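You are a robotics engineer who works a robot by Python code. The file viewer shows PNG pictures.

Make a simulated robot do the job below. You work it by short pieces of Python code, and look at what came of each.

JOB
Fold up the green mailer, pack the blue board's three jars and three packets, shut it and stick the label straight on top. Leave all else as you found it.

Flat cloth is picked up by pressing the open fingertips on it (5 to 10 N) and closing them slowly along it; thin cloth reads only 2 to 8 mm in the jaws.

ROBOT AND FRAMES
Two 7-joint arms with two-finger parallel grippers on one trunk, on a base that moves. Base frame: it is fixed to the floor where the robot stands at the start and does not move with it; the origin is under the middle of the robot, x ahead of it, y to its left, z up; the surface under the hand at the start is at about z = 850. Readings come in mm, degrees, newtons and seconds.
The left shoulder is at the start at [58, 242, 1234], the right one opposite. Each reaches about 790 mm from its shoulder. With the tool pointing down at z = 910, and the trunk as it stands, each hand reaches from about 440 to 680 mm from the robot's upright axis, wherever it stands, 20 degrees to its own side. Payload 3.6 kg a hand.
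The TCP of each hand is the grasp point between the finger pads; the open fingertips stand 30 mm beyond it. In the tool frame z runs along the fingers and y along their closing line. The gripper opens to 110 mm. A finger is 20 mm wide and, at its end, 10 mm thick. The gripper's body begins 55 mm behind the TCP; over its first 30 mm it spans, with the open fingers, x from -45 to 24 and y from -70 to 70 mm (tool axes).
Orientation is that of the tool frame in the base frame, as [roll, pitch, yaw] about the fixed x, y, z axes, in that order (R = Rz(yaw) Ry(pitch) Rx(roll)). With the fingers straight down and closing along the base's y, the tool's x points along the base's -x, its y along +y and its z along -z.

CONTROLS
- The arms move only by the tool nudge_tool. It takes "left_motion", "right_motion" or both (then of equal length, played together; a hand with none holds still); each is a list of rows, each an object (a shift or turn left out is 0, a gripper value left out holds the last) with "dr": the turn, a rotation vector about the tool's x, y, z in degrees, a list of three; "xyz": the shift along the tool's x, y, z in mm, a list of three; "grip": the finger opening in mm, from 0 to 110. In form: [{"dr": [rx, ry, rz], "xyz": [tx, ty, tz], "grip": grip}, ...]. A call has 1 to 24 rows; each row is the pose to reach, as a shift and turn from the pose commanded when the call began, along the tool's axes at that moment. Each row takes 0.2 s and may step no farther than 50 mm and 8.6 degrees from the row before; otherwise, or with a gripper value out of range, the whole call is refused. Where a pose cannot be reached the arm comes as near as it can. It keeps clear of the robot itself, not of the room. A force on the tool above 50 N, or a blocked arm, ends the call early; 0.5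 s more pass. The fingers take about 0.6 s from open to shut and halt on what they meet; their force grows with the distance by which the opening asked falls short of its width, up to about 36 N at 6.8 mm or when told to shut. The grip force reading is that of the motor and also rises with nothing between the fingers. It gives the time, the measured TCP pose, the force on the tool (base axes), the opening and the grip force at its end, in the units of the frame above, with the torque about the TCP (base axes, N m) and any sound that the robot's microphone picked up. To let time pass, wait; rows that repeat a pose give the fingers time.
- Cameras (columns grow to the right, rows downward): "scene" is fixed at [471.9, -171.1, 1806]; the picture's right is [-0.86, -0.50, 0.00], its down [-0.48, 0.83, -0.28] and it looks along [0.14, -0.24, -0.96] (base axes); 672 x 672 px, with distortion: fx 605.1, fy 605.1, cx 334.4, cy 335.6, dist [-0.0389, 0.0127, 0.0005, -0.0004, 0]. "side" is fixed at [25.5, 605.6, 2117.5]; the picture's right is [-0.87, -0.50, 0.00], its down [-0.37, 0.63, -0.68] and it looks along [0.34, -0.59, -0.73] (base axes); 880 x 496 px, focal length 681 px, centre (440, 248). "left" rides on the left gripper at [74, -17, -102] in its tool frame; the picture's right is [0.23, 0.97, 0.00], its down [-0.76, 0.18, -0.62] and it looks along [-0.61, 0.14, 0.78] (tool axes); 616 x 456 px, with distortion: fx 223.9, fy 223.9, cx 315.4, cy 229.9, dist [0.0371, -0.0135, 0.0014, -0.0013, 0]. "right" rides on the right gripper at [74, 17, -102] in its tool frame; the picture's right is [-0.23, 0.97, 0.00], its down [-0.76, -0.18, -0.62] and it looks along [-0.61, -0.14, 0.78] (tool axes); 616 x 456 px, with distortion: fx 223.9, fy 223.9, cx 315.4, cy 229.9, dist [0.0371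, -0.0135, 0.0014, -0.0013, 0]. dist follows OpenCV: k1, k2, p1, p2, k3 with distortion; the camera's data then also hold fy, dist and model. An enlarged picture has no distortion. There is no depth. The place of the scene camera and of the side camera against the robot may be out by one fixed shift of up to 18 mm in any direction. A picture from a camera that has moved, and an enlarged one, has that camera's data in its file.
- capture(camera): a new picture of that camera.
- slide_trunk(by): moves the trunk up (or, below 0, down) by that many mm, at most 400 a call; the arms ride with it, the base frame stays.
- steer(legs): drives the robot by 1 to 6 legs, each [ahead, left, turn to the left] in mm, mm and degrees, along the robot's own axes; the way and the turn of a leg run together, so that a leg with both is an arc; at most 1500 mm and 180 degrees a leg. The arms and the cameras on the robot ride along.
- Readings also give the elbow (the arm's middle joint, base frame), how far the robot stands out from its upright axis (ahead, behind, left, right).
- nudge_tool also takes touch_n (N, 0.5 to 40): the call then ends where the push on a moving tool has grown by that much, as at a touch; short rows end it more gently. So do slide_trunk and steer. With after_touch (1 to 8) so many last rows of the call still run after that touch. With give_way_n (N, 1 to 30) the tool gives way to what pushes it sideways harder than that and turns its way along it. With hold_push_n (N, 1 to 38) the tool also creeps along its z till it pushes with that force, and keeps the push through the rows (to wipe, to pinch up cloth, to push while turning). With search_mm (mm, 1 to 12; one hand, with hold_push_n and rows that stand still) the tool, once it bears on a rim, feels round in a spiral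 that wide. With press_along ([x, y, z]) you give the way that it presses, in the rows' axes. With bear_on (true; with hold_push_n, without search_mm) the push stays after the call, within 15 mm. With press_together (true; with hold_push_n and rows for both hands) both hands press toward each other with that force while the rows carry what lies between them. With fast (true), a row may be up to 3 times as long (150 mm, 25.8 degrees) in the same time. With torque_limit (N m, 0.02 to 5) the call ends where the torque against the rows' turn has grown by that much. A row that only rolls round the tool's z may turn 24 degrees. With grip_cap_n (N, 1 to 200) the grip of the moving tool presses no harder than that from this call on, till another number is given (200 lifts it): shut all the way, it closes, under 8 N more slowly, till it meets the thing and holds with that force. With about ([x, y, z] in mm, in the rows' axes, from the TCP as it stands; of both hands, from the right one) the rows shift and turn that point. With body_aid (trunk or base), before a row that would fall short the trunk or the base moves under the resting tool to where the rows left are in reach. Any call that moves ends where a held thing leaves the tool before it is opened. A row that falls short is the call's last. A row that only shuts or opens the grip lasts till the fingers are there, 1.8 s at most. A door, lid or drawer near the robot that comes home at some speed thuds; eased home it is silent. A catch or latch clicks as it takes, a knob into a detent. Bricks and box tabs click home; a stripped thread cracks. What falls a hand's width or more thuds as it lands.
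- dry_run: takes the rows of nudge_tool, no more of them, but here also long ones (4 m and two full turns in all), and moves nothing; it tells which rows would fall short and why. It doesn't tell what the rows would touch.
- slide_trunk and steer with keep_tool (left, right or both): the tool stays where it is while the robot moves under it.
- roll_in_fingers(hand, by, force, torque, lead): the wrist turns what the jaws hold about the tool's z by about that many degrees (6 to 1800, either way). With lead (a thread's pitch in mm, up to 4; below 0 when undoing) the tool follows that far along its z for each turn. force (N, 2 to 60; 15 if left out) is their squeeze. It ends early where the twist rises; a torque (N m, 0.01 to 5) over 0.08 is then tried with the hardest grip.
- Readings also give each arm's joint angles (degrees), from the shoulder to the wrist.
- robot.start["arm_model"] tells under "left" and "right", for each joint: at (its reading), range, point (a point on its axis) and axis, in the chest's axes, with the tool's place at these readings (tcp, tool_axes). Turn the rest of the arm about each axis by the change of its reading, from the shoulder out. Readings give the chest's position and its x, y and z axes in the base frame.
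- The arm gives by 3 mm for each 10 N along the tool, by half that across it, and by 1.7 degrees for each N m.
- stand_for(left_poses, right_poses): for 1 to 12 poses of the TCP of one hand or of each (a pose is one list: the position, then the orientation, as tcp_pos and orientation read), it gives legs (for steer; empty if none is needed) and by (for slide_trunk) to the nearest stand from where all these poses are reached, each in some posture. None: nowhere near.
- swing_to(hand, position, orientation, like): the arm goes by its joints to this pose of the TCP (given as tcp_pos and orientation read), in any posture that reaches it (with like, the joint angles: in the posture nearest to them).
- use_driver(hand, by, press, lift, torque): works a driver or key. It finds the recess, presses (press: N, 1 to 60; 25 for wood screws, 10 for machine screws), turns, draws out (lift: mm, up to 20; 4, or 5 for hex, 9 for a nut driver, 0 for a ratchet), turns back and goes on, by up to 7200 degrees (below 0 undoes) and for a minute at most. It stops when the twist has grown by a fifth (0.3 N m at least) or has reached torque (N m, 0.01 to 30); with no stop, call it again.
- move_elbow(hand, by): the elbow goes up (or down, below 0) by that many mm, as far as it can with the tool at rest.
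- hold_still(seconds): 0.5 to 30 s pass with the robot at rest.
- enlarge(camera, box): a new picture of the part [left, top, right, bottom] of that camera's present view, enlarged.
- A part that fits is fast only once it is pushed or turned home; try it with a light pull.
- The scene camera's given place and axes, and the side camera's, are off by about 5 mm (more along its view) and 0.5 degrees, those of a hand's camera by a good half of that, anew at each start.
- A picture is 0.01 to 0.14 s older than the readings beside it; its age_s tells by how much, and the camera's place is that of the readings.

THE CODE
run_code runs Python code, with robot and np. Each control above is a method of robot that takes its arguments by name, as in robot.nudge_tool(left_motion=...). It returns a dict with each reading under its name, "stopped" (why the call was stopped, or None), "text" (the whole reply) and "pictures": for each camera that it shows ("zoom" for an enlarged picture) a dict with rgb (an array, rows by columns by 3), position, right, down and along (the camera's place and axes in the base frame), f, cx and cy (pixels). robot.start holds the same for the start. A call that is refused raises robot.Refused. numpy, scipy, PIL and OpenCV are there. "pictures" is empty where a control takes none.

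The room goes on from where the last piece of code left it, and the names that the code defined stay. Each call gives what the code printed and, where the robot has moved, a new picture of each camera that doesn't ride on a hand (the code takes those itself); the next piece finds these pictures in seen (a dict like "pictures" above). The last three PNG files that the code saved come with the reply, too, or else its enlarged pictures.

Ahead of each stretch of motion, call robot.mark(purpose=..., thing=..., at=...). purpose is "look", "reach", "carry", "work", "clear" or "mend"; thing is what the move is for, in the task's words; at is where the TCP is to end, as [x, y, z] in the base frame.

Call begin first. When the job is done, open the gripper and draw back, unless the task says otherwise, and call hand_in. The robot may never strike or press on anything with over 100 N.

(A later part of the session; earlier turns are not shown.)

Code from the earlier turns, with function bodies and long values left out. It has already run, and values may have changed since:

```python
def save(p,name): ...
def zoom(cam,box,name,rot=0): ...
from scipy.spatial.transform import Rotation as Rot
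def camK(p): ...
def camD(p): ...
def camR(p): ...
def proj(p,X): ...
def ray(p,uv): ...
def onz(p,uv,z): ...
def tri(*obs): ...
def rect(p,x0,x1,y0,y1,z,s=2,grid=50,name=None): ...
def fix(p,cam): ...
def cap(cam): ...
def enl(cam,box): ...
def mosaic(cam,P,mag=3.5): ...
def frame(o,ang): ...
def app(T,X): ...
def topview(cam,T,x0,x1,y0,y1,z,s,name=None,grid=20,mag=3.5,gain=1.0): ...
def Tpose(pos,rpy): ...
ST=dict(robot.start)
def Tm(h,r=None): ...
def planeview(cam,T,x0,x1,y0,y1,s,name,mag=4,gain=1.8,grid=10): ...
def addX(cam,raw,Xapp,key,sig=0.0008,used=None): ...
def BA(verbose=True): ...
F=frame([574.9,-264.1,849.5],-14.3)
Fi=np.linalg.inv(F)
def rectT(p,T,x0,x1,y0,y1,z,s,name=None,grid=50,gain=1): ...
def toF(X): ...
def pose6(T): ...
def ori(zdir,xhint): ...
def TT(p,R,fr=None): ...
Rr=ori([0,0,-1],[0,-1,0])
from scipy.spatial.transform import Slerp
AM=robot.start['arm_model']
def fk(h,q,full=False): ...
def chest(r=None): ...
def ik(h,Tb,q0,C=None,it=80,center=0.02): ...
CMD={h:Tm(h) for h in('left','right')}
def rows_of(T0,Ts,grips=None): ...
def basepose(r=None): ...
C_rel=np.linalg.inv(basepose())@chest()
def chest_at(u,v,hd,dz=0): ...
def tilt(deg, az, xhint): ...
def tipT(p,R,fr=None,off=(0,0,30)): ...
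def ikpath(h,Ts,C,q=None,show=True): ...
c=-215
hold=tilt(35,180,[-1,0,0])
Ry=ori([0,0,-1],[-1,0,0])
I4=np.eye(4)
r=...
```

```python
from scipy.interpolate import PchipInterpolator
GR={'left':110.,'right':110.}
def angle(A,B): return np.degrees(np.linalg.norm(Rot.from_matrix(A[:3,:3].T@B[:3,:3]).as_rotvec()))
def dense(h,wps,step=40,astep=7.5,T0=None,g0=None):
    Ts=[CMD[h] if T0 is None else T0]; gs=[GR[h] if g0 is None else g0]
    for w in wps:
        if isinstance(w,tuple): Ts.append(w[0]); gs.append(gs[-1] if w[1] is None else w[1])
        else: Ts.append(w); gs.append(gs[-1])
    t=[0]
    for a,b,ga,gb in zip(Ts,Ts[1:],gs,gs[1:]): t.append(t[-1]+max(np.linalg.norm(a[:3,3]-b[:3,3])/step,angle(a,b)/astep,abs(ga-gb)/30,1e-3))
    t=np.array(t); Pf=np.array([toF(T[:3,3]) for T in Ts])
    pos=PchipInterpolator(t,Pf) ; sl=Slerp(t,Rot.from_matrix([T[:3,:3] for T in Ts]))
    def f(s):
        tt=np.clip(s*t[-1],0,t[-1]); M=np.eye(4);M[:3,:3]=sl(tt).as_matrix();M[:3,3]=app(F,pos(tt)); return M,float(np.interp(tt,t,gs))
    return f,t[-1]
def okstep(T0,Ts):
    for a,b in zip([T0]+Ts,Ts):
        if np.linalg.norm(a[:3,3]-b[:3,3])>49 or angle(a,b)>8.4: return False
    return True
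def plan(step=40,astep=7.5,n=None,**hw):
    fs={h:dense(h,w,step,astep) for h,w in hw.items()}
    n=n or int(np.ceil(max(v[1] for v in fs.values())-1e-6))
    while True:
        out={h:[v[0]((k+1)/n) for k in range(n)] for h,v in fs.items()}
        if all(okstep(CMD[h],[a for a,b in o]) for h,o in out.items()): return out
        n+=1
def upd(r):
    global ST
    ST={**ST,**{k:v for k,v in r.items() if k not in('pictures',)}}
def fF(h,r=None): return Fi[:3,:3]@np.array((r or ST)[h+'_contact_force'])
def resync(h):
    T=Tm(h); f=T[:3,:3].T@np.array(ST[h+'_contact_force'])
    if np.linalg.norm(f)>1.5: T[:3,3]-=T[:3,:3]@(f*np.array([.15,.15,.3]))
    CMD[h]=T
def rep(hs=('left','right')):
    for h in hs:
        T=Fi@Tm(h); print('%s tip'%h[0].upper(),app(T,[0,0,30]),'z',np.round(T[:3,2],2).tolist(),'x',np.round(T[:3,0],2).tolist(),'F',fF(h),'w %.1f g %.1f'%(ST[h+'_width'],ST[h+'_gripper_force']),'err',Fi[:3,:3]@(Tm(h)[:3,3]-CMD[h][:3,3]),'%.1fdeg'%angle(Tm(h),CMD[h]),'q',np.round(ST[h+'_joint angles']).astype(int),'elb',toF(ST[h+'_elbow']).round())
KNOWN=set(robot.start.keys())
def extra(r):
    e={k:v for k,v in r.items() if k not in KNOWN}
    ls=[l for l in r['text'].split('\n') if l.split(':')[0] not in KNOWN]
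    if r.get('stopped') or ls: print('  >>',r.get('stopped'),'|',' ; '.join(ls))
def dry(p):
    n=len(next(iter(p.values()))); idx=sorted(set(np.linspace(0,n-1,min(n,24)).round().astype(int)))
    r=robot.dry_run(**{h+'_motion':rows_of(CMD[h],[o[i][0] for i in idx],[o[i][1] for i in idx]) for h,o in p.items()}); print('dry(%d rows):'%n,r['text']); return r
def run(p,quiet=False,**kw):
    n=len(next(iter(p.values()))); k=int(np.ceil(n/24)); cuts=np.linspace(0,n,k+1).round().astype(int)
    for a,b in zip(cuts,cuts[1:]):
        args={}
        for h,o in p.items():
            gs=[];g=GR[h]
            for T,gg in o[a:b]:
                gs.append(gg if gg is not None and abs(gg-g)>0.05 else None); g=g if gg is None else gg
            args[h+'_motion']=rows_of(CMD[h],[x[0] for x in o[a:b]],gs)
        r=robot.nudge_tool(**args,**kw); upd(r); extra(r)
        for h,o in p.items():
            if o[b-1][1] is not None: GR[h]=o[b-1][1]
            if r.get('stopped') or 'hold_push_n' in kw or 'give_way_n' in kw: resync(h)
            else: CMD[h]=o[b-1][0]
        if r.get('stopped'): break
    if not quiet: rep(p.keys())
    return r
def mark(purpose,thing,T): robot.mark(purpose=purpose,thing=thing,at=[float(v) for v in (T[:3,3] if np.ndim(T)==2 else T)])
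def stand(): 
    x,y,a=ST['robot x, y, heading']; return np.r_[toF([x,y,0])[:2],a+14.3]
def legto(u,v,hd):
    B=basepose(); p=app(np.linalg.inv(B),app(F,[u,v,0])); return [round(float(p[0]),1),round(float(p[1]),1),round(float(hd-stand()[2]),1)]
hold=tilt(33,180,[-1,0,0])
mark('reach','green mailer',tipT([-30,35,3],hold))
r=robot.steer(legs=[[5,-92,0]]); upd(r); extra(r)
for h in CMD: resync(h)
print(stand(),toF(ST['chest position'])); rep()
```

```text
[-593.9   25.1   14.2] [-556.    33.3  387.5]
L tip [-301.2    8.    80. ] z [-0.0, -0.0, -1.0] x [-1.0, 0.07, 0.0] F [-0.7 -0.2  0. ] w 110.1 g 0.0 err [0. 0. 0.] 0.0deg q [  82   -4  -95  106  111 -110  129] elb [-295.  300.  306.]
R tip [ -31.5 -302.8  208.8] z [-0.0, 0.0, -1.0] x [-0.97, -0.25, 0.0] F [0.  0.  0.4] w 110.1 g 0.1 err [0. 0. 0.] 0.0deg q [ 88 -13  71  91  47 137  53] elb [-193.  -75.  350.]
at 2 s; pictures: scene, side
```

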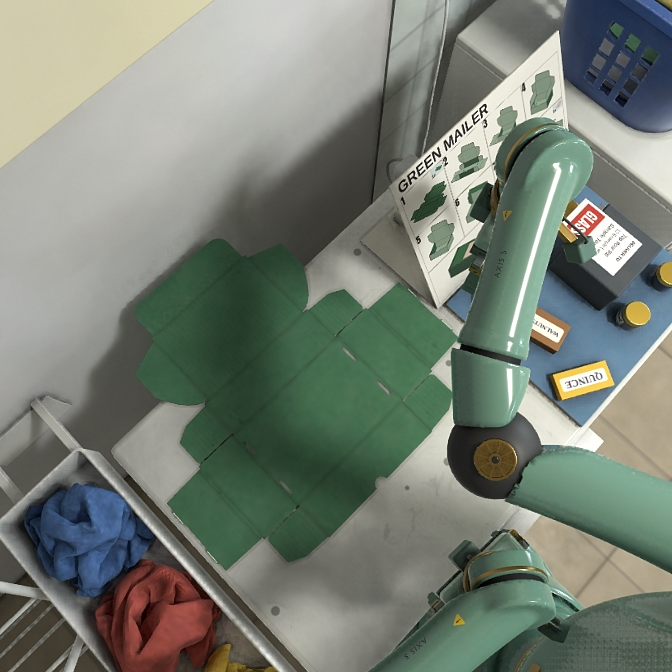

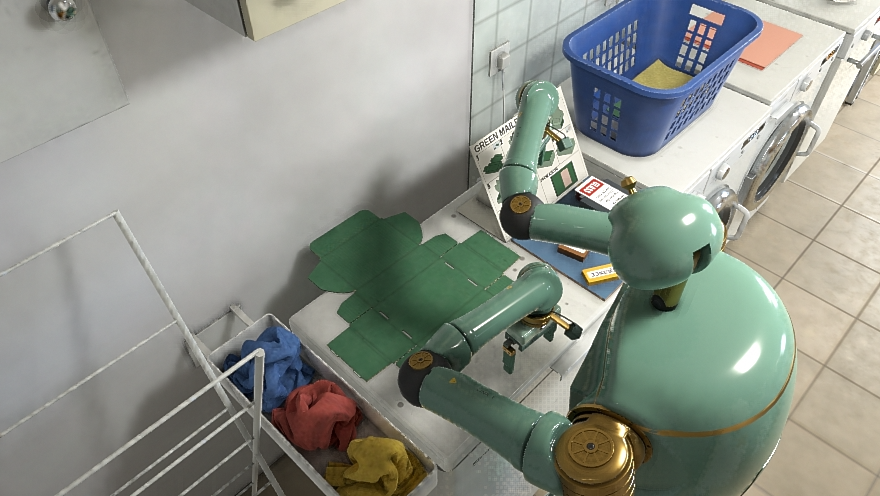

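```python
R1=cap('right'); S1=cap('scene'); D1=cap('side')
G_r=enl('right',[60,0,400,252]); G_s=enl('scene',[440,170,672,430]); G_d=enl('side',[480,150,680,310])
save(G_r,'a.png')
rectT(R1,F,-200,200,-420,100,2.5,2,'b.png',grid=20)
c=-220
HOLD=lambda u,z=0,t=33,v=35: tipT([u,v,2.5+z],tilt(t,180,[-1,0,0]),off=(10,0,30))
p=plan(left=[HOLD(-90,45),HOLD(-30,6),HOLD(c-30,0)]); dry(p)
p=plan(right=[tipT([40,-120,100],tilt(0,0,[-.5,-1,0])),tipT([c+300,-30,0],tilt(2.5,0,[0,-1,0]))]); dry(p)
p=plan(left=[HOLD(-90,45),HOLD(-30,6),HOLD(c-30,0)],right=[tipT([40,-120,100],tilt(0,0,[-.5,-1,0])),tipT([c+300,-30,0],tilt(2.5,0,[0,-1,0]))]); dry(p)
```

```text
dry(23 rows): every row is in reach
dry(11 rows): right hand would fall short: row 11 (row 11: the arm is stretched; short by 12.0 mm and 2.0 degrees; the last pose is in reach with the trunk moved by -150.0 mm; with body_aid the robot looks for a place from which the rows are in reach)
dry(23 rows): right hand would fall short: row 23 (row 23: the arm is stretched; short by 13.0 mm and 2.0 degrees; the last pose is in reach with the trunk moved by -150.0 mm; with body_aid the robot looks for a place from which the rows are in reach)
at 2 s; pictures: scene, side, a.png, b.png
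```

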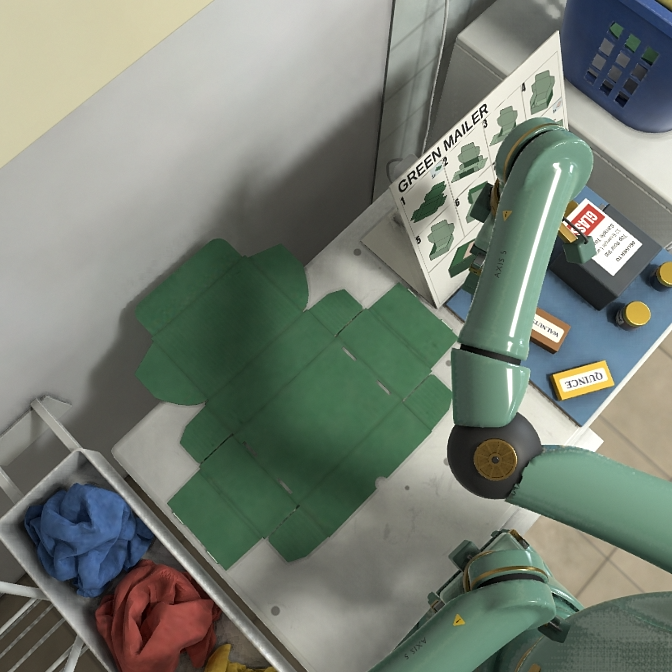

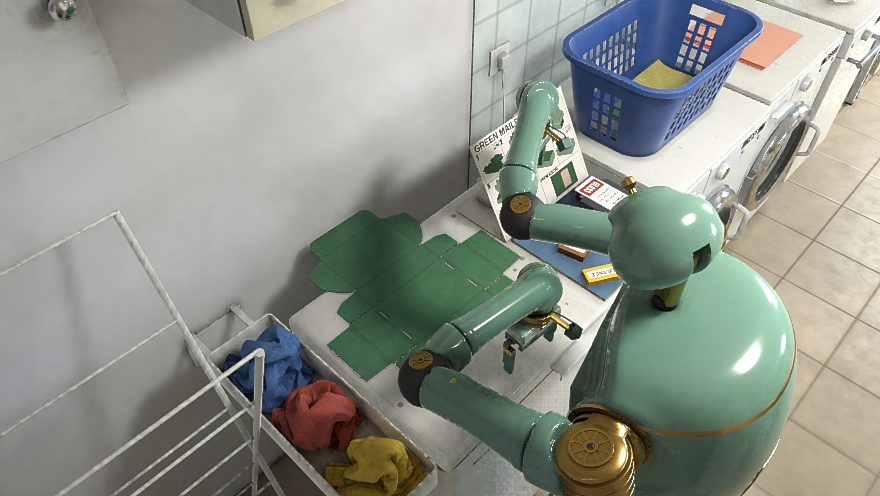

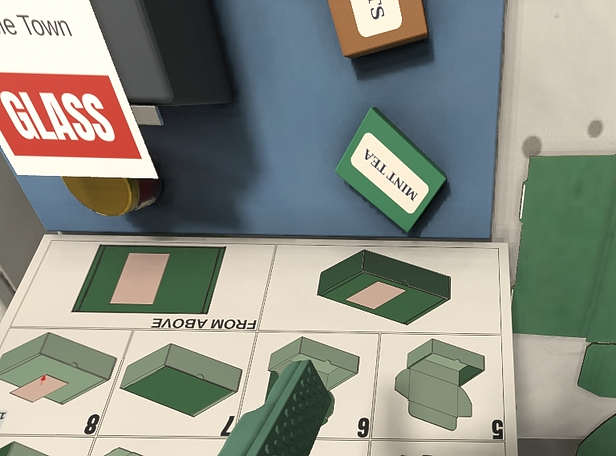

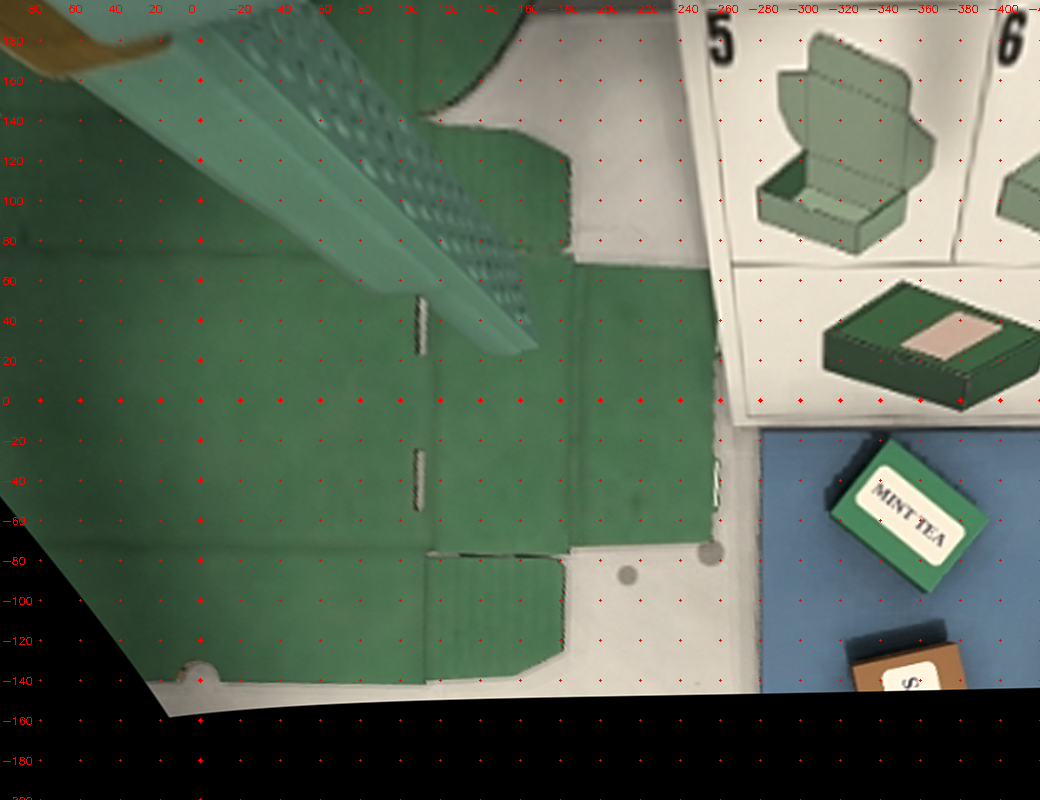

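```python
r=robot.slide_trunk(by=-80,keep_tool='both'); upd(r); extra(r)
for h in CMD: resync(h)
print(toF(ST['chest position']),ST['chest axes'][0]); rep()
p=plan(left=[HOLD(-90,45),HOLD(-30,6),HOLD(c-30,0)],right=[tipT([40,-120,100],tilt(0,0,[-.5,-1,0])),tipT([c+305,-30,0],tilt(2.5,0,[0,-1,0]))]); dry(p)
```

```text
>> None | left hand out of reach, approached as far as the arm can: row 1
[-556.1   35.5  386.8] [0.9942, -0.0003, -0.1071]
L tip [-302.3    8.5   80.8] z [0.0, -0.0, -1.0] x [-1.0, 0.07, -0.0] F [1.  0.7 0.3] w 110.1 g 0.0 err [0. 0. 0.] 0.0deg q [  82   -4  -95  106  111 -110  129] elb [-295.  300.  306.]
R tip [ -31.7 -301.7  211.2] z [-0.0, 0.0, -1.0] x [-0.97, -0.25, 0.0] F [ 0.5 -0.8  0.8] w 110.1 g 0.1 err [0. 0. 0.] 0.0deg q [ 88 -13  71  91  47 137  53] elb [-190.  -76.  349.]
dry(23 rows): right hand would fall short: row 23 (row 23: the arm is stretched; short by 20.0 mm and 3.0 degrees; the last pose is in reach with the trunk moved by -150.0 mm; with body_aid the robot looks for a place from which the rows are in reach)
at 2 s; pictures: scene, side
```

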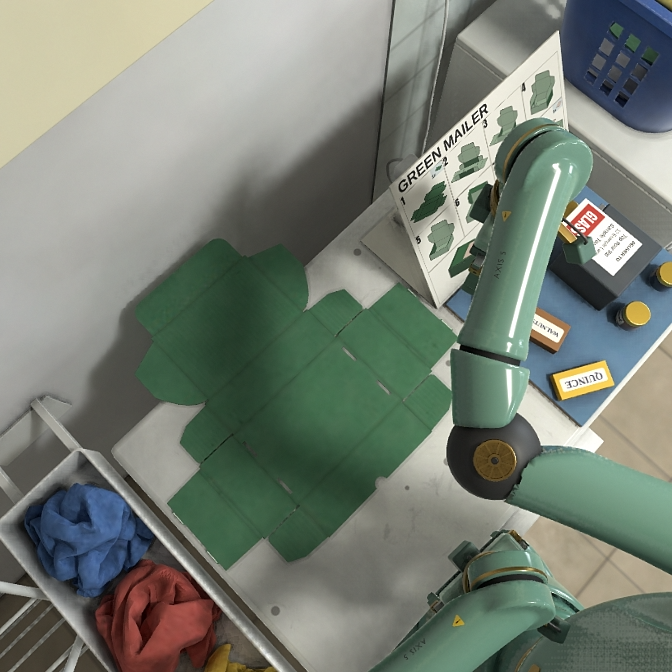

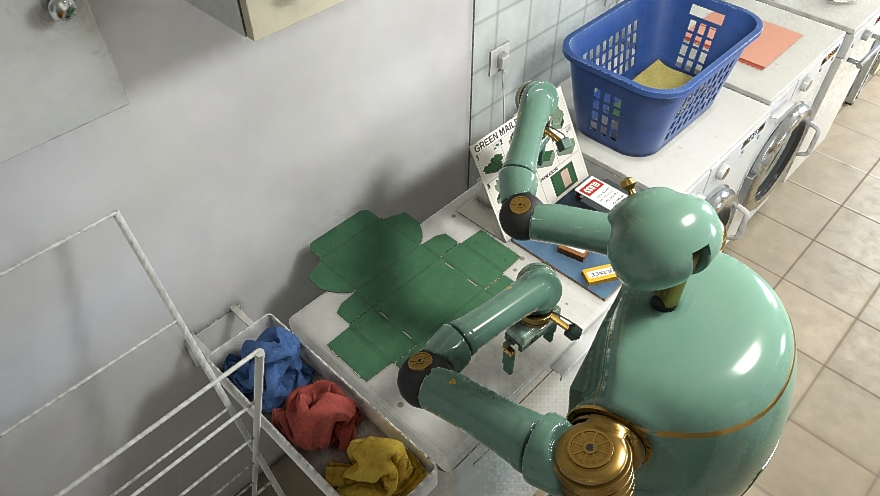

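```python
HOLD=lambda u,z=0,t=28,v=35: tipT([u,v,2.5+z],tilt(t,180,[-1,0,0]),off=(10,0,30))
mark('reach','green mailer',HOLD(-30))
p=plan(left=[HOLD(-30,82)],right=[tipT([10,-200,190],tilt(8,200,[-.7,-.8,0]))]); r=dry(p)
if r['every row is in reach'] if 'every row is in reach' in r else False: pass
if 'fall short' not in r['text']:
    run(p)
    r=robot.slide_trunk(by=-70); upd(r); extra(r)
    for h in CMD: resync(h)
    print(toF(ST['chest position']),ST['chest axes'][0]); rep()
    p=plan(left=[HOLD(-30,0),HOLD(c-30,0)],right=[tipT([c+305,-40,0],tilt(2.5,0,[0,-1,0]))]); dry(p)
```

```text
dry(7 rows): left hand would fall short: row 2, 3 (row 2: the arm would meet the other arm; short by 7.0 mm and 1.0 degrees; another posture of the arm reaches the last pose; with body_aid the robot looks for a place from which the rows are in reach)
at 2 s; pictures: scene, side
```

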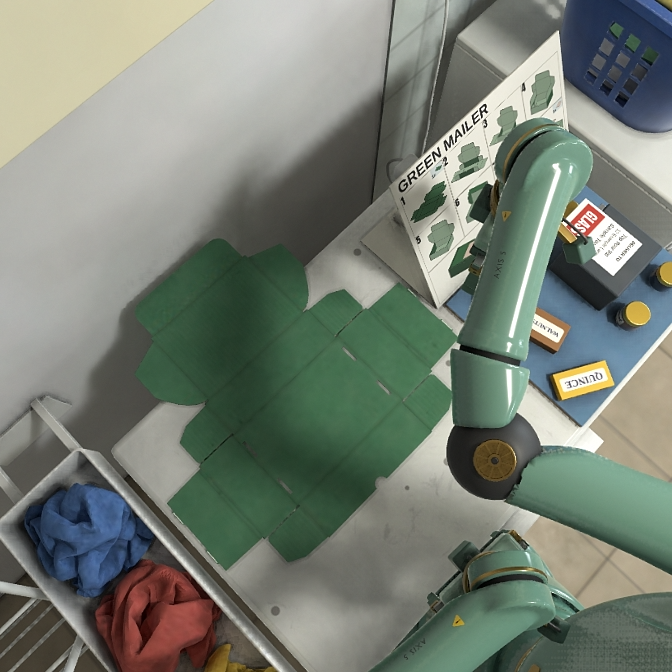

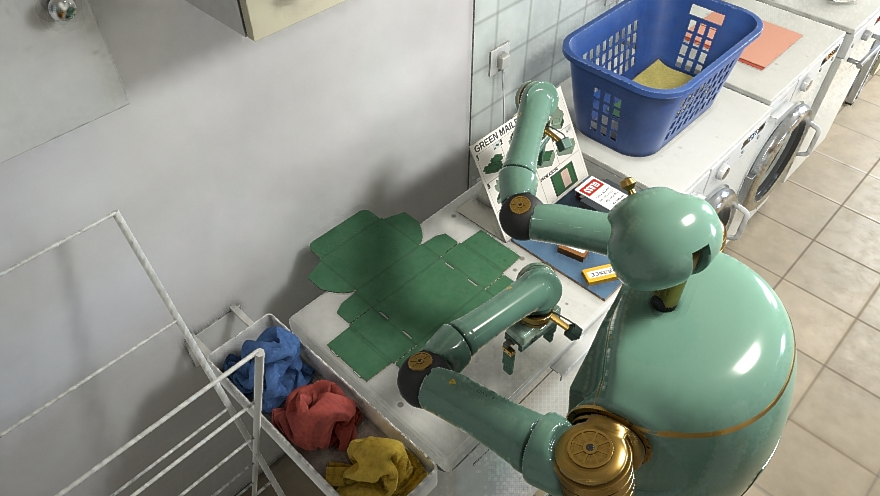

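```python
c=-220
C=chest()
def ikseq(h,Ts,C,q):
    q,e=ik(h,Ts[0],q,C,it=300); print(' start',np.round(q).astype(int),'e=%.1f'%e)
    return ikpath(h,Ts,C,q)
for q0 in ([70,10,-80,70,90,-100,30],[70,10,-80,70,-40,100,-60],[60,10,-45,70,-40,100,-60]):
    print(q0)
    ikseq('right',[tipT([0,-150,120],Rr),tipT([c+280,-60,0],Rr),tipT([c+150,-60,200],Rr)],C,q0)
    CB=chest_at(-690,0,0)
    q,_=ik('right',tipT([c+150,-60,200],Rr),q0,CB,it=300)
    ikseq('right',[tipT([c+150,-60,200],Rr),tipT([c+73,-60,240],Rr),tipT([c-56,-60,180],Rr),tipT([c-86,-60,0],Rr),tipT([c,-201,0],Ry),tipT([c,-90,10],Ry)],CB,q)
print('left')
ikseq('left',[HOLD(c-30),tipT([c,80,0],ori([0,0,-1],[0,1,0])),tipT([c,201,0],Ry)],CB,ST['left_joint angles'])
```

```text
[70, 10, -80, 70, 90, -100, 30]
 start [  80   49  -73   85  117 -114   -3] e=0.0
   right e=0.0 [  80   49  -73   85  117 -114   -3] elbow [-211. -348.  329.] d=482
   right e=0.0 [ 73  20 -70  44  97 -98 -24] elbow [-185. -204.  273.] d=578
   right e=0.0 [  94   43  -80  100  131 -122   23] elbow [-191. -320.  379.] d=431
 start [  95   -1  -74   36  118 -121  -12] e=0.0
   right e=0.0 [  95   -1  -74   36  118 -121  -12] elbow [-317. -206.  386.] d=589
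   right e=0.0 [  97   13  -77   72  133 -129   15] elbow [-318. -285.  397.] d=520
   right e=0.0 [  87   23  -77  109  130 -126   39] elbow [-333. -339.  347.] d=397
   right e=0.0 [  53   22  -71  107   95 -125   29] elbow [-403. -331.  187.] d=406
   right e=0.0 [  50   35  -56   97   95 -119   89] elbow [-429. -401.  203.] d=443
   right e=0.0 [  57   21  -64   91   96 -122  101] elbow [-386. -326.  205.] d=463
[70, 10, -80, 70, -40, 100, -60]
 start [ 115   44 -128   85  -96   79  115] e=0.0
   right e=0.0 [ 115   44 -128   85  -96   79  115] elbow [-202. -329.  444.] d=482
   right e=0.0 [  92   17 -127   44  -84   73  105] elbow [-167. -188.  345.] d=578
   right e=0.0 [ 127   37 -127  100  -91   83  131] elbow [-209. -299.  507.] d=431
 start [ 113   -6 -138   36  -67   94   91] e=0.2
   right e=0.2 [ 113   -6 -138   36  -67   94   91] elbow [-328. -186.  455.] d=589
   right e=0.0 [ 132    2 -138   72  -60   80  110] elbow [-361. -233.  549.] d=520
   right e=0.0 [ 140    5 -139  109  -61   54  141] elbow [-388. -251.  586.] d=397
   right e=0.2 [ 108    8 -136  107 -104   51  171] elbow [-319. -262.  427.] d=406
   right e=57.4 [  47   33  -49   96 -163  123  171] elbow [-436. -394.  190.] d=445
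   right e=94.4 [  52   19  -56   91 -163  127  171] elbow [-399. -320.  187.] d=463
[60, 10, -45, 70, -40, 100, -60]
 start [  66   43  -50   85 -163  132   87] e=0.2
   right e=0.2 [  66   43  -50   85 -163  132   87] elbow [-217. -331.  278.] d=482
   right e=0.0 [  67   17  -52   44 -163  106   89] elbow [-195. -194.  251.] d=578
   right e=0.0 [  77   38  -57  100 -162  148   99] elbow [-192. -301.  315.] d=431
 start [ 112   -5 -131   36  163  -96  -29] e=0.1
   right e=0.1 [ 112   -5 -131   36  163  -96  -29] elbow [-326. -192.  449.] d=589
   right e=0.0 [ 130    4 -135   72  162  -82  -22] elbow [-358. -240.  543.] d=520
   right e=0.0 [ 145   -1 -145  109  158  -47  -22] elbow [-405. -220.  604.] d=397
   right e=0.0 [ 115   -1 -146  107  108  -37   13] elbow [-326. -218.  462.] d=406
   right e=0.0 [ 111   24 -146   97  115  -47   72] elbow [-340. -352.  436.] d=443
   right e=0.0 [ 112    5 -146   91  127  -44   77] elbow [-322. -250.  448.] d=463
left
 start [  71   19  -99  109   66 -102  127] e=0.1
   left e=0.1 [  71   19  -99  109   66 -102  127] elbow [-358.  320.  253.] d=398
   left e=0.0 [  84   21 -104   88  104  -85    5] elbow [-337.  326.  317.] d=472
   left e=0.0 [  87   39 -108   96  102  -80   83] elbow [-376.  416.  335.] d=445
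at 2 s; pictures: none, as the robot has not moved
```

```python
def boxpts(lo,hi,d=6):
    ax=[np.linspace(l,h,max(2,int(np.ceil((h-l)/d))+1)) for l,h in zip(lo,hi)]
    G=np.stack(np.meshgrid(*ax,indexing='ij'),-1).reshape(-1,3)
    m=np.zeros(len(G),bool)
    for i in range(3): m|=(G[:,i]==lo[i])|(G[:,i]==hi[i])
    return G[m]
def sph(cn,r,n=150):
    i=np.arange(n)+.5; ph=np.arccos(1-2*i/n); th=np.pi*(1+5**.5)*i
    return np.array(cn)+r*np.c_[np.cos(th)*np.sin(ph),np.sin(th)*np.sin(ph),np.cos(ph)]
_F0=np.vstack([boxpts([-10,0,2],[10,10,30],2.5),boxpts([-10,0,-41],[10,14,2],3.5),boxpts([-12,0,-55],[12,18,-41],4)])
_BODY=boxpts([-45,-70,-105],[24,70,-55],5)
_WR=np.vstack([np.array([[44*np.cos(a),44*np.sin(a),z] for a in np.linspace(0,6.28,30) for z in range(-150,-104,8)]),sph([0,0,-190],60,300)])
def _cam(h):
    s=-1 if h=='left' else 1
    Rc=np.array([[.23*-s,.97,0],[-.76,-.18*s,-.62],[-.61,-.14*s,.78]]); o=np.array([74,17*s,-102.])
    return np.vstack([o+boxpts([-21,-21,-34],[21,21,3],6)@Rc,np.linspace([40,9*s,-128],[80,18*s,-120],8)])
_CAM={h:_cam(h) for h in('left','right')}
def handparts(h,w):
    return {'f+':_F0+[0,w/2,0],'f-':_F0*[1,-1,1]-[0,w/2,0],'body':_BODY,'cam':_CAM[h],'wrist':_WR}
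def handpts(h,T,w): return app(T,np.vstack(list(handparts(h,w).values())))
from scipy.spatial import cKDTree
CARD=np.array([[-10+134*s,v,235*s] for s in np.linspace(0,1,40) for v in np.linspace(-267,-622,50)])
cardT=cKDTree(CARD)
def armpts(h,q,C):
    T,p,a=fk(h,q,True); P_=app(C,p)
    return toF(np.vstack([np.linspace(P_[1],P_[3],12),np.linspace(P_[3],P_[5],12)]))
def simswing(h,q1,C=None):
    C=chest() if C is None else C; o='left' if h=='right' else 'right'; q0=np.array(ST[h+'_joint angles'])
    ot=cKDTree(np.vstack([toF(handpts(o,Tm(o),GR[o]))]))
    for s in np.linspace(0,1,9):
        q=q0+(q1-q0)*s; T=C@fk(h,q); hp=toF(handpts(h,T,GR[h])); ap=armpts(h,q,C)
        print('%.2f'%s,'tcp',toF(T[:3,3]).round(),'z',(Fi[:3,:3]@T[:3,2]).round(1),'elb',ap[11].round(),'card %.0f minz %.0f other %.0f'%(cardT.query(hp)[0].min(),hp[:,2].min(),min(ot.query(hp)[0].min(),ot.query(ap)[0].min()-50)))
Tw=tipT([20,-130,160],Rr)
q1,e=ik('right',Tw,[80,40,-78,85,115,-112,0],C,it=300); print(q1,e); simswing('right',q1)
```

```text
[  88.1   43.9  -77.8   78.4  122.3 -117.2   -2.8] 0.0066012350442871065
0.00 tcp [ -32. -302.  240.] z [ 0. -0. -1.] elb [-191.  -74.  349.] card 100 minz 210 other 22
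0.12 tcp [ -25. -425.  380.] z [ 0.1 -0.6 -0.8] elb [-178. -106.  357.] card 187 minz 316 other 49
0.25 tcp [ -30. -461.  578.] z [ 0.2 -1.  -0.1] elb [-170. -137.  363.] card 321 minz 501 other 72
0.38 tcp [ -39. -368.  758.] z [ 0.2 -0.7  0.6] elb [-166. -167.  368.] card 389 minz 576 other 92
0.50 tcp [ -30. -180.  828.] z [ 0.2 -0.1  1. ] elb [-165. -197.  370.] card 403 minz 583 other 108
0.62 tcp [  5.   3. 746.] z [0.3 0.7 0.7] elb [-167. -227.  370.] card 384 minz 555 other 124
0.75 tcp [ 43.  84. 550.] z [ 0.4  0.9 -0. ] elb [-172. -258.  367.] card 336 minz 441 other 137
0.88 tcp [ 52.  26. 336.] z [ 0.3  0.6 -0.7] elb [-180. -290.  362.] card 216 minz 302 other 149
1.00 tcp [  20. -130.  190.] z [ 0. -0. -1.] elb [-194. -323.  357.] card 118 minz 160 other 159
at 2 s; pictures: none, as the robot has not moved
```

```python
from scipy.optimize import differential_evolution, minimize
q0=np.array(ST['right_joint angles']); C=chest()
ot=cKDTree(np.vstack([toF(handpts('left',Tm('left'),110))[::7]]))
hp0=np.vstack(list(handparts('right',110).values()))[::25]
Tend=tipT([40,-110,120],Rr); qend=q1.copy()
def pathinfo(qa,qb,n=9):
    Ts=[Fi@C@fk('right',qa+(qb-qa)*s) for s in np.linspace(0,1,n)]
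    P_=np.array([T[:3,3] for T in Ts]); d=P_[-1]-P_[0]; t=np.clip((P_-P_[0])@d/(d@d+1e-9),0,1)
    dev=np.linalg.norm(P_-P_[0]-t[:,None]*d,axis=1).max()
    H=np.vstack([app(T,hp0) for T in Ts])
    clr=min(cardT.query(H)[0].min(),365-H[:,0].max(),H[:,2].min()-60,ot.query(H)[0].min())
    return np.linalg.norm(np.diff(P_,axis=0),axis=1).sum(),dev,clr,min(P_[0,2],P_[-1,2])-P_[:,2].min()
def cost(q):
    l,dev,clr,sink=pathinfo(q0,q); l2,dev2,clr2,_=pathinfo(q,qend,5)
    return l+l2+5*max(0,dev-165)+10*max(0,60-min(clr,clr2))+10*max(0,sink-30)+0.3*np.abs(q-q0).sum()+0.3*np.abs(q-qend).sum()
res=differential_evolution(cost,[(40,130),(0,70),(-110,-50),(15,110),(-60,160),(-125,-35),(-120,120)],maxiter=40,popsize=12,seed=1,polish=False)
qg=res.x; print(qg.round(),res.fun,pathinfo(q0,qg),pathinfo(qg,qend)); simswing('right',qg)
```

```text
[101.  36. -51.  17. 160. -37.  38.] 1555.4181652405127 (np.float64(782.7734914851408), np.float64(162.2199679233235), np.float64(65.63843495315689), np.float64(0.0)) (np.float64(528.7670209269015), np.float64(117.9694752347888), np.float64(74.53762779154766), np.float64(0.0))
0.00 tcp [ -32. -302.  240.] z [ 0. -0. -1.] elb [-191.  -74.  349.] card 100 minz 210 other 22
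0.12 tcp [  28. -369.  343.] z [ 0.2 -0.4 -0.9] elb [-179. -102.  364.] card 120 minz 286 other 48
0.25 tcp [  82. -400.  468.] z [ 0.4 -0.7 -0.5] elb [-171. -130.  379.] card 175 minz 399 other 72
0.38 tcp [ 129. -382.  587.] z [ 0.6 -0.8 -0.1] elb [-167. -156.  392.] card 278 minz 510 other 91
0.50 tcp [ 172. -328.  666.] z [ 0.7 -0.6  0.3] elb [-165. -183.  403.] card 330 minz 550 other 108
0.62 tcp [ 211. -268.  689.] z [ 0.8 -0.3  0.5] elb [-166. -209.  412.] card 309 minz 533 other 123
0.75 tcp [ 244. -232.  661.] z [ 0.8 -0.   0.5] elb [-169. -235.  419.] card 269 minz 499 other 136
0.88 tcp [ 263. -236.  603.] z [0.9 0.2 0.4] elb [-175. -262.  423.] card 225 minz 458 other 147
1.00 tcp [ 259. -282.  537.] z [0.9 0.4 0.3] elb [-182. -290.  424.] card 187 minz 420 other 155
at 2 s; pictures: none, as the robot has not moved
```

```python
Tcur=Fi@C@fk('right',q0); Te=Fi@tipT([70,-60,130],Rr)
def leg(A,B): return np.linalg.norm(A[:3,3]-B[:3,3])+2.5*angle(A,B)
def cost2(x):
    qa,qb=x[:7],x[7:]
    l,dev,clr,sink=pathinfo(qa,qb,7)
    Ta,Tb=Fi@C@fk('right',qa),Fi@C@fk('right',qb)
    ang=sum(angle(fk('right',qa+(qb-qa)*s),fk('right',qa+(qb-qa)*(s+.25))) for s in (0,.25,.5,.75))
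    return leg(Tcur,Ta)+l+2.5*ang+leg(Tb,Te)+10*max(0,70-clr)+10*max(0,sink-30)+5*max(0,dev-120)+2*abs(qa[2]-70)
bnds=[(60,110),(-20,40),(50,90),(25,70),(0,140),(25,110),(-100,150),(60,110),(-10,50),(-95,-60),(25,70),(40,160),(-110,-25),(-120,120)]
x0=np.array([80,0,70,28,70,30,30,80,15,-70,28,110,-30,0.])
res=minimize(cost2,x0,method='Powell',bounds=bnds,options={'maxfev':4000})
qa,qb=res.x[:7],res.x[7:]; print(qa.round(),qb.round(),res.fun,pathinfo(qa,qb))
for s in np.linspace(0,1,7):
    T=Fi@C@fk('right',qa+(qb-qa)*s); print(T[:3,3].round(),T[:3,2].round(2),T[:3,0].round(2))
```

```text
[ 71. -20.  50.  25.   0.  25.  -7.] [ 72.  15. -60.  29. 160. -36. -33.] 1581.6452344817963 (np.float64(194.67122004465716), np.float64(65.12615291888511), np.float64(67.69450568816274), np.float64(0.0))
[227.  39. 212.] [ 1.  -0.1  0. ] [ 0.1  0.8 -0.5]
[249.  32. 242.] [1.  0.1 0. ] [-0.   0.8 -0.5]
[257.  42. 263.] [1.  0.2 0. ] [-0.1  0.8 -0.6]
[253.  60. 268.] [0.9 0.4 0. ] [-0.3  0.8 -0.6]
[238.  78. 256.] [ 0.8  0.6 -0. ] [-0.5  0.6 -0.6]
[214.  84. 227.] [ 0.7  0.7 -0.1] [-0.6  0.5 -0.6]
[188.  72. 189.] [ 0.6  0.8 -0.1] [-0.7  0.4 -0.6]
at 2 s; pictures: none, as the robot has not moved
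```

```python
def jl(qa,qb):
    l,dev,clr,sink=pathinfo(qa,qb,7)
    ang=sum(angle(fk('right',qa+(qb-qa)*s),fk('right',qa+(qb-qa)*(s+.25))) for s in (0,.25,.5,.75))
    Ce=min(ot.query(armpts('right',qa+(qb-qa)*s,C))[0].min()-50 for s in (0.3,.6,1))
    return l+1.5*ang+10*max(0,75-clr)+10*max(0,sink-25)+5*max(0,dev-130)+10*max(0,35-Ce)+0.15*np.abs(qa-qb).sum()
qe,e=ik('right',F@Te,q1,C,it=300); print(qe,e)
def cost3(x): return jl(q0,x[:7])+jl(x[:7],x[7:])+jl(x[7:],qe)
bnds=[(50,110),(-18,40),(-40,90),(15,90),(-30,150),(10,110),(-100,150),(50,110),(-10,50),(-95,-55),(15,80),(40,155),(-110,-35),(-120,120)]
best=None
for x0 in ([75,0,40,28,60,30,10,75,15,-60,28,130,-40,-10.],[75,10,0,25,90,20,0,75,20,-65,35,120,-70,-10.]):
    res=minimize(cost3,np.array(x0),method='Powell',bounds=bnds,options={'maxfev':2500})
    if best is None or res.fun<best.fun: best=res
qa,qb=best.x[:7],best.x[7:]; print(qa.round(),qb.round(),best.fun,pathinfo(q0,qa),pathinfo(qa,qb),pathinfo(qb,qe))
for A_,B_ in((q0,qa),(qa,qb),(qb,qe)):
  for s in np.linspace(0,1,5):
    T=Fi@C@fk('right',A_+(B_-A_)*s); print(T[:3,3].round(),T[:3,2].round(2),T[:3,0].round(2))
```

```text
[  86.8   24.8  -76.2   52.   114.4 -113.   -12.8] 0.08881499660020895
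[ 81.  -0.  -7.  49. 128.  51.  40.] [ 81.  27. -55.  34. 148. -64.  17.] 1820.835943099133 (np.float64(531.1060071725256), np.float64(129.9999999876205), np.float64(75.39978430053037), np.float64(0.0)) (np.float64(302.3764842725736), np.float64(71.92888278304876), np.float64(74.4834821398938), np.float64(0.0)) (np.float64(209.27739583828037), np.float64(49.890648200620035), np.float64(69.97874617334728), np.float64(0.0))
[ -32. -302.  240.] [ 0. -0. -1.] [-1.  -0.2  0. ]
[  57. -324.  335.] [ 0.3 -0.4 -0.9] [-0.7 -0.7  0.1]
[ 142. -280.  432.] [ 0.6 -0.6 -0.5] [-0.4 -0.8  0.4]
[ 209. -179.  485.] [ 0.9 -0.5 -0.2] [-0.2 -0.6  0.8]
[250. -62. 467.] [ 1.  -0.2 -0. ] [-0.  -0.3  1. ]
[250. -62. 467.] [ 1.  -0.2 -0. ] [-0.  -0.3  1. ]
[258. -31. 497.] [0.9 0.1 0.3] [-0.3  0.2  0.9]
[247.   8. 472.] [0.8 0.5 0.3] [-0.6  0.6  0.6]
[221.  24. 393.] [0.6 0.8 0.1] [-0.8  0.6  0.1]
[178. -11. 286.] [ 0.4  0.9 -0.2] [-0.9  0.3 -0.2]
[178. -11. 286.] [ 0.4  0.9 -0.2] [-0.9  0.3 -0.2]
[134.  12. 245.] [ 0.2  0.9 -0.5] [-0.9 -0.1 -0.5]
[ 99.   7. 204.] [ 0.   0.7 -0.8] [-0.7 -0.6 -0.5]
[ 77. -20. 173.] [-0.   0.4 -0.9] [-0.3 -0.9 -0.3]
[ 70. -60. 160.] [-0. -0. -1.] [ 0. -1.  0.]
at 2 s; pictures: none, as the robot has not moved
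```

```python
P1=TT([222,-90,235],ori([1,0.0,-0.3],[0,-0.1,-1]))
ikpath('right',[P1],C)
p=plan(right=[TT([60,-200,255],ori([0.5,0.0,-1],[-1,-0.2,-.5])),P1]); r=dry(p)
if 'fall short' not in r['text']:
    mark('reach','green mailer',tipT([c+300,-40,0],Rr))
    run(p)
    q0=np.array(ST['right_joint angles']); C=chest(); print(toF(ST['chest position']))
    def cost4(qb):
        Tb=Fi@C@fk('right',qb); return jl(q0,qb)+np.linalg.norm(Tb[:3,3]-Te[:3,3])+1.5*angle(Tb,Te)+0.15*np.abs(qb-qe).sum()
    res=differential_evolution(cost4,[(50,110),(-10,50),(-95,-55),(15,80),(-100,155),(-115,-30),(-120,120)],maxiter=40,popsize=10,seed=1,polish=False)
    qb=res.x; print(qb.round(),res.fun,pathinfo(q0,qb)); simswing('right',qb)
```

```text
right e=0.0 [ 62 -18  40  65 147  39 143] elbow [-242.  -52.  235.] d=537
dry(10 rows): every row is in reach
  >> None | right joints allow a turn about the tool's z of: [0.0, -360.0]
R tip [250.9 -89.9 225.5] z [0.96, 0.0, -0.29] x [-0.29, -0.1, -0.95] F [-0.  -0.2  0.2] w 110.1 g 0.0 err [ 0.2  0.1 -0.9] 0.0deg q [ 56  -8  20  66 148  45 161] elb [-239.  -98.  205.]
[-557.4   35.6  385.5]
[ 68.  24. -55.  41. 154. -31. 119.] 982.0154472741417 (np.float64(299.2881247071804), np.float64(124.30415389827427), np.float64(78.73820722033904), np.float64(0.0))
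0.00 tcp [220. -90. 234.] z [ 1.  -0.  -0.3] elb [-240.  -97.  206.] card 105 minz 156 other -10
0.12 tcp [233. -71. 278.] z [ 1.   0.  -0.1] elb [-229. -112.  213.] card 136 minz 177 other 8
0.25 tcp [238. -46. 311.] z [1.  0.1 0. ] elb [-220. -128.  220.] card 136 minz 199 other 25
0.38 tcp [238. -19. 329.] z [1.  0.2 0.1] elb [-212. -144.  227.] card 133 minz 224 other 42
0.50 tcp [233.   6. 331.] z [0.9 0.3 0.2] elb [-206. -160.  234.] card 147 minz 230 other 59
0.62 tcp [226.  26. 317.] z [0.9 0.5 0.2] elb [-201. -177.  241.] card 158 minz 215 other 76
0.75 tcp [217.  35. 289.] z [0.8 0.6 0.2] elb [-197. -194.  248.] card 139 minz 189 other 93
0.88 tcp [207.  31. 249.] z [0.7 0.7 0.1] elb [-194. -212.  255.] card 111 minz 164 other 104
1.00 tcp [196.  12. 202.] z [ 0.6  0.8 -0.1] elb [-193. -231.  261.] card 76 minz 138 other 115
at 6 s; pictures: scene, side
```

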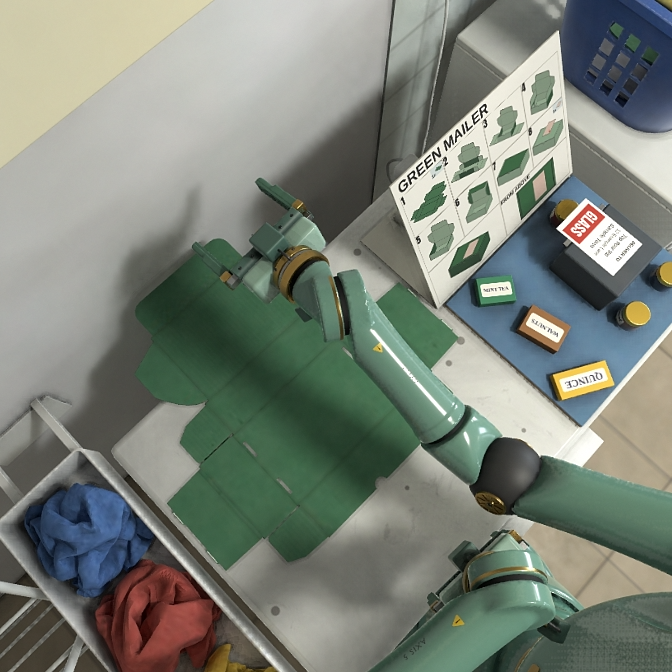

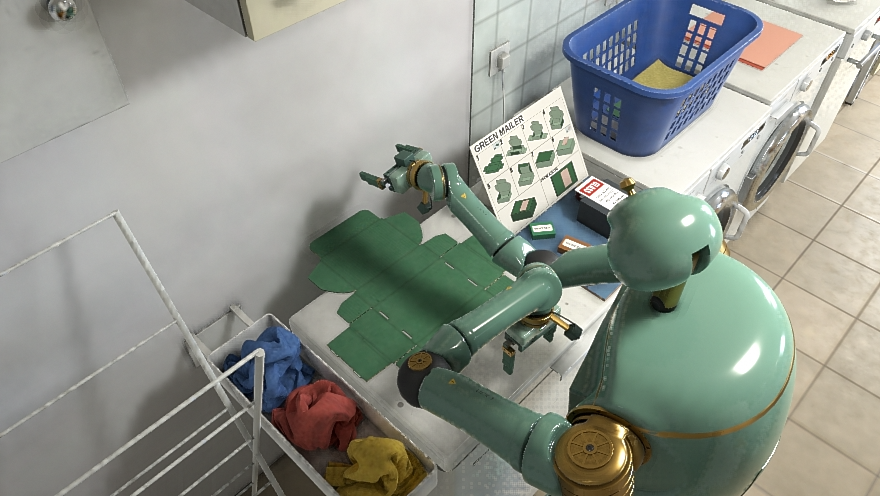

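```python
GS={k:enl('scene',b) for k,b in {'all':[440,170,672,430],'tea':[465,260,525,320],'wal':[510,295,580,365],'qui':[545,345,620,420],'lab':[545,185,655,295],'jar':[602,255,672,335]}.items()}
GD={k:enl('side',b) for k,b in {'all':[500,165,660,265],'tea':[515,210,605,260],'lab':[560,170,650,220]}.items()}
save(GS['all'],'a.png'); save(GD['all'],'b.png')
for q in (qe,[80,25,-70,45,125,-85,0],[72,24,-62,40,140,-60,20],[72,24,-62,35,120,-45,40]):
    q=np.array(q,float); print(q,np.round(pathinfo(q0,q)),np.round(pathinfo(q,qe)),toF((C@fk('right',q))[:3,3]).round())
```

```text
[  86.8   24.8  -76.2   52.   114.4 -113.   -12.8] [882. 348.  68.   0.] [ 0.  0. 68.  0.] [ 68. -60. 158.]
[ 80.  25. -70.  45. 125. -85.   0.] [692. 275.  29.   0.] [75.  9. 29.  0.] [ 83.   8. 137.]
[ 72.  24. -62.  40. 140. -60.  20.] [489. 191.  18.   0.] [147.  37.  18.   9.] [122.  42. 148.]
[ 72.  24. -62.  35. 120. -45.  40.] [449. 166. -13.   0.] [159.  43. -13.   0.] [179. -17. 116.]
at 6 s; pictures: a.png, b.png
```

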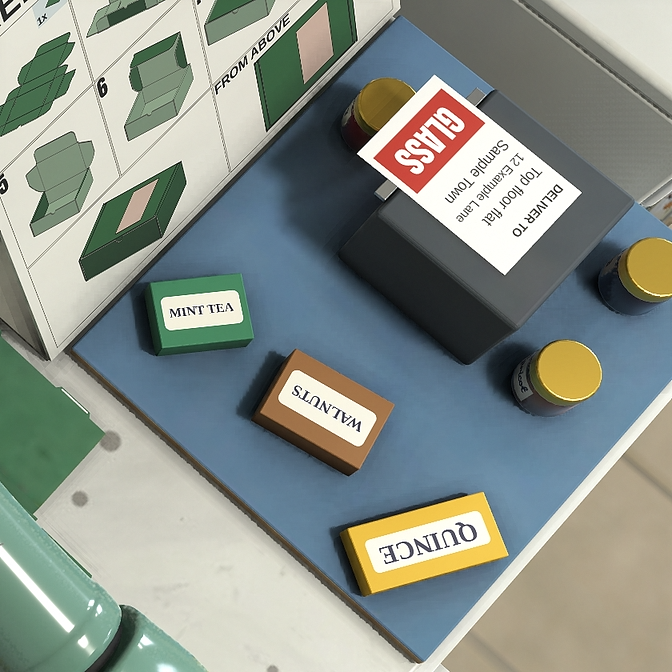

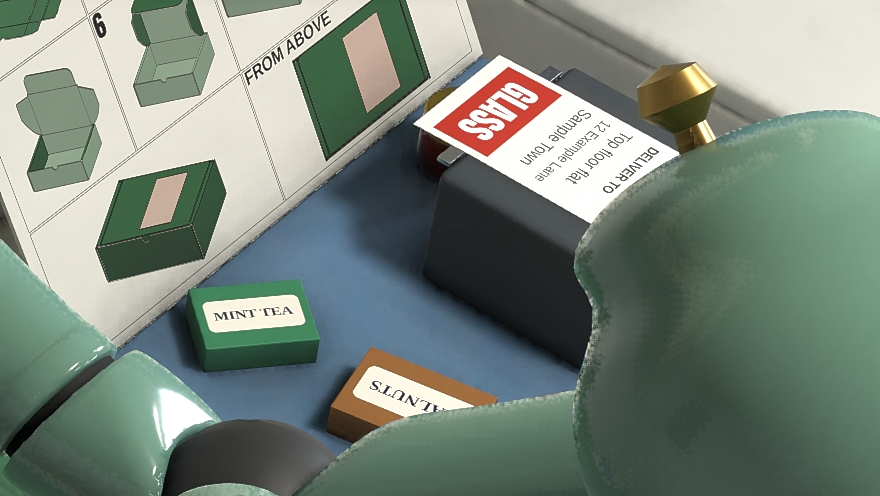

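```python
def cost5(x):
    qb=np.r_[x,25.]; l,dev,clr,sink=pathinfo(q0,qb,7); l2,d2,c2,s2=pathinfo(qb,qe,4)
    return l+l2+10*max(0,65-min(clr,c2))+5*max(0,dev-160)+10*max(0,sink-20)
res=minimize(cost5,[74,20,-60,42,145,-42],method='Powell',bounds=[(60,95),(5,40),(-80,-58),(30,60),(110,150),(-70,-40)],options={'maxfev':800})
qb=np.r_[res.x,25.]; print(qb.round(),np.round(pathinfo(q0,qb)),np.round(pathinfo(qb,qe)))
def swing(h,T,like):
    ps=[float(v) for v in pose6(T)]
    r=robot.swing_to(hand=h,position=ps[:3],orientation=ps[3:],like=[float(v) for v in like]); upd(r); extra(r); resync(h); rep([h]); return r
if pathinfo(q0,qb)[2]>55 and pathinfo(q0,qb)[1]<175:
    r=swing('right',C@fk('right',qb),qb)
```

```text
[ 77.  33. -58.  42. 137. -41.  25.] [362. 152.  65.   0.] [221.  57.  64.   1.]
R tip [230.9 -41.2 242.6] z [0.61, 0.75, -0.26] x [-0.79, 0.59, -0.16] F [ 0.4 -0.2 -0.1] w 110.1 g 0.1 err [0. 0. 0.] 0.0deg q [ 76  33 -56  43 134 -42  27] elb [-186. -274.  302.]
at 8 s; pictures: scene, side
```

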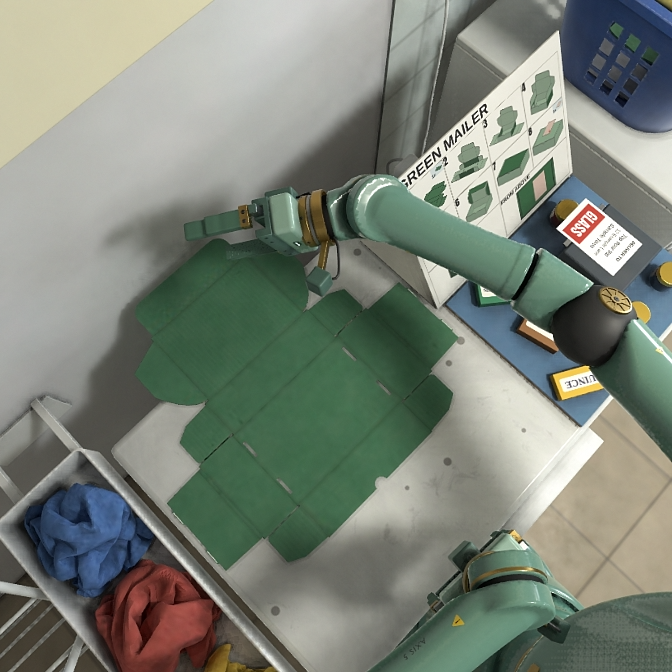

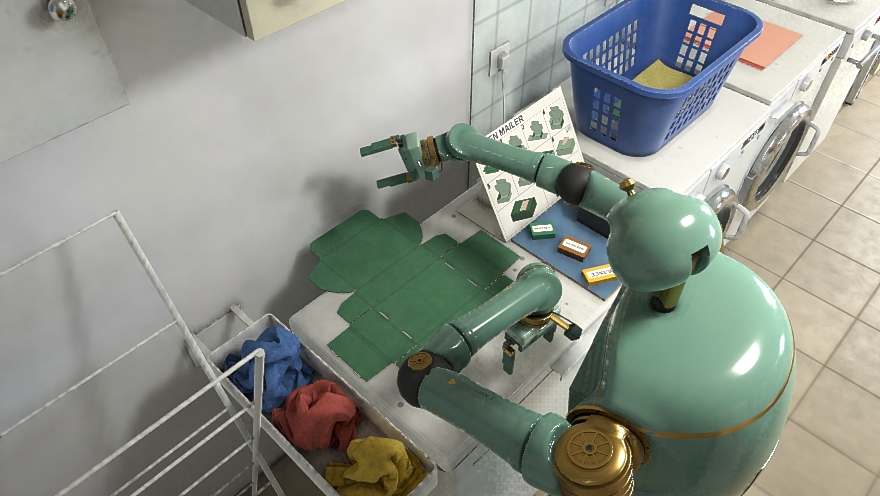

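```python
mark('reach','green mailer',HOLD(-30))
p=plan(left=[HOLD(-30,82)],right=[tipT([85,-110,150],tilt(5,200,[0,-1,0]))]); r=dry(p)
if 'fall short' not in r['text']:
    run(p)
    r=robot.slide_trunk(by=-70); upd(r); extra(r)
    for h in CMD: resync(h)
    print(toF(ST['chest position']),ST['chest axes'][0]); rep()
    p=plan(left=[HOLD(-30,0),HOLD(c-30,0)],right=[tipT([c+305,-40,0],tilt(2.5,0,[0,-1,0]))]); dry(p)
```

```text
dry(18 rows): every row is in reach
  >> None | left joints allow a turn about the tool's z of: [260.0, -100.0] ; right joints allow a turn about the tool's z of: [200.0, -160.0]
L tip [-21.7  33.   90.8] z [0.46, -0.0, -0.89] x [-0.89, 0.0, -0.46] F [0.9 0.5 0.4] w 110.1 g 0.1 err [-0.3 -2.   1.7] 0.4deg q [ 80 -10 -86  65  75 -90  89] elb [-290.  268.  298.]
R tip [  84.9 -108.3  150.1] z [0.09, 0.04, -1.0] x [0.0, -1.0, -0.04] F [0.4 0.1 0.1] w 110.1 g 0.0 err [-0.2  1.5  0.1] 0.5deg q [  89   34  -77   60  114 -109  -16] elb [-176. -276.  350.]
[-536.1   42.   314.4] [0.9858, -0.0003, -0.1678]
L tip [-21.4  33.1  20.8] z [0.47, -0.0, -0.88] x [-0.88, 0.0, -0.47] F [-0.8  0.2 -0.4] w 110.1 g 0.0 err [0. 0. 0.] 0.0deg q [  64  -14  -60   71   55 -109   84] elb [-310.  248.  149.]
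R tip [  83.8 -107.1   82.2] z [0.09, 0.04, -1.0] x [-0.0, -1.0, -0.04] F [-0.6 -0.1 -0.5] w 110.1 g 0.1 err [0. 0. 0.] 0.0deg q [  85   37  -65   69  111 -117   -9] elb [-164. -287.  256.]
dry(9 rows): left hand would fall short: row 9 (row 9: the arm would meet the robot's body; short by 6.0 mm and 0.0 degrees; the last pose is in reach with the trunk moved by 50.0 mm; with body_aid the robot looks for a place from which the rows are in reach)
at 15 s; pictures: scene, side
```

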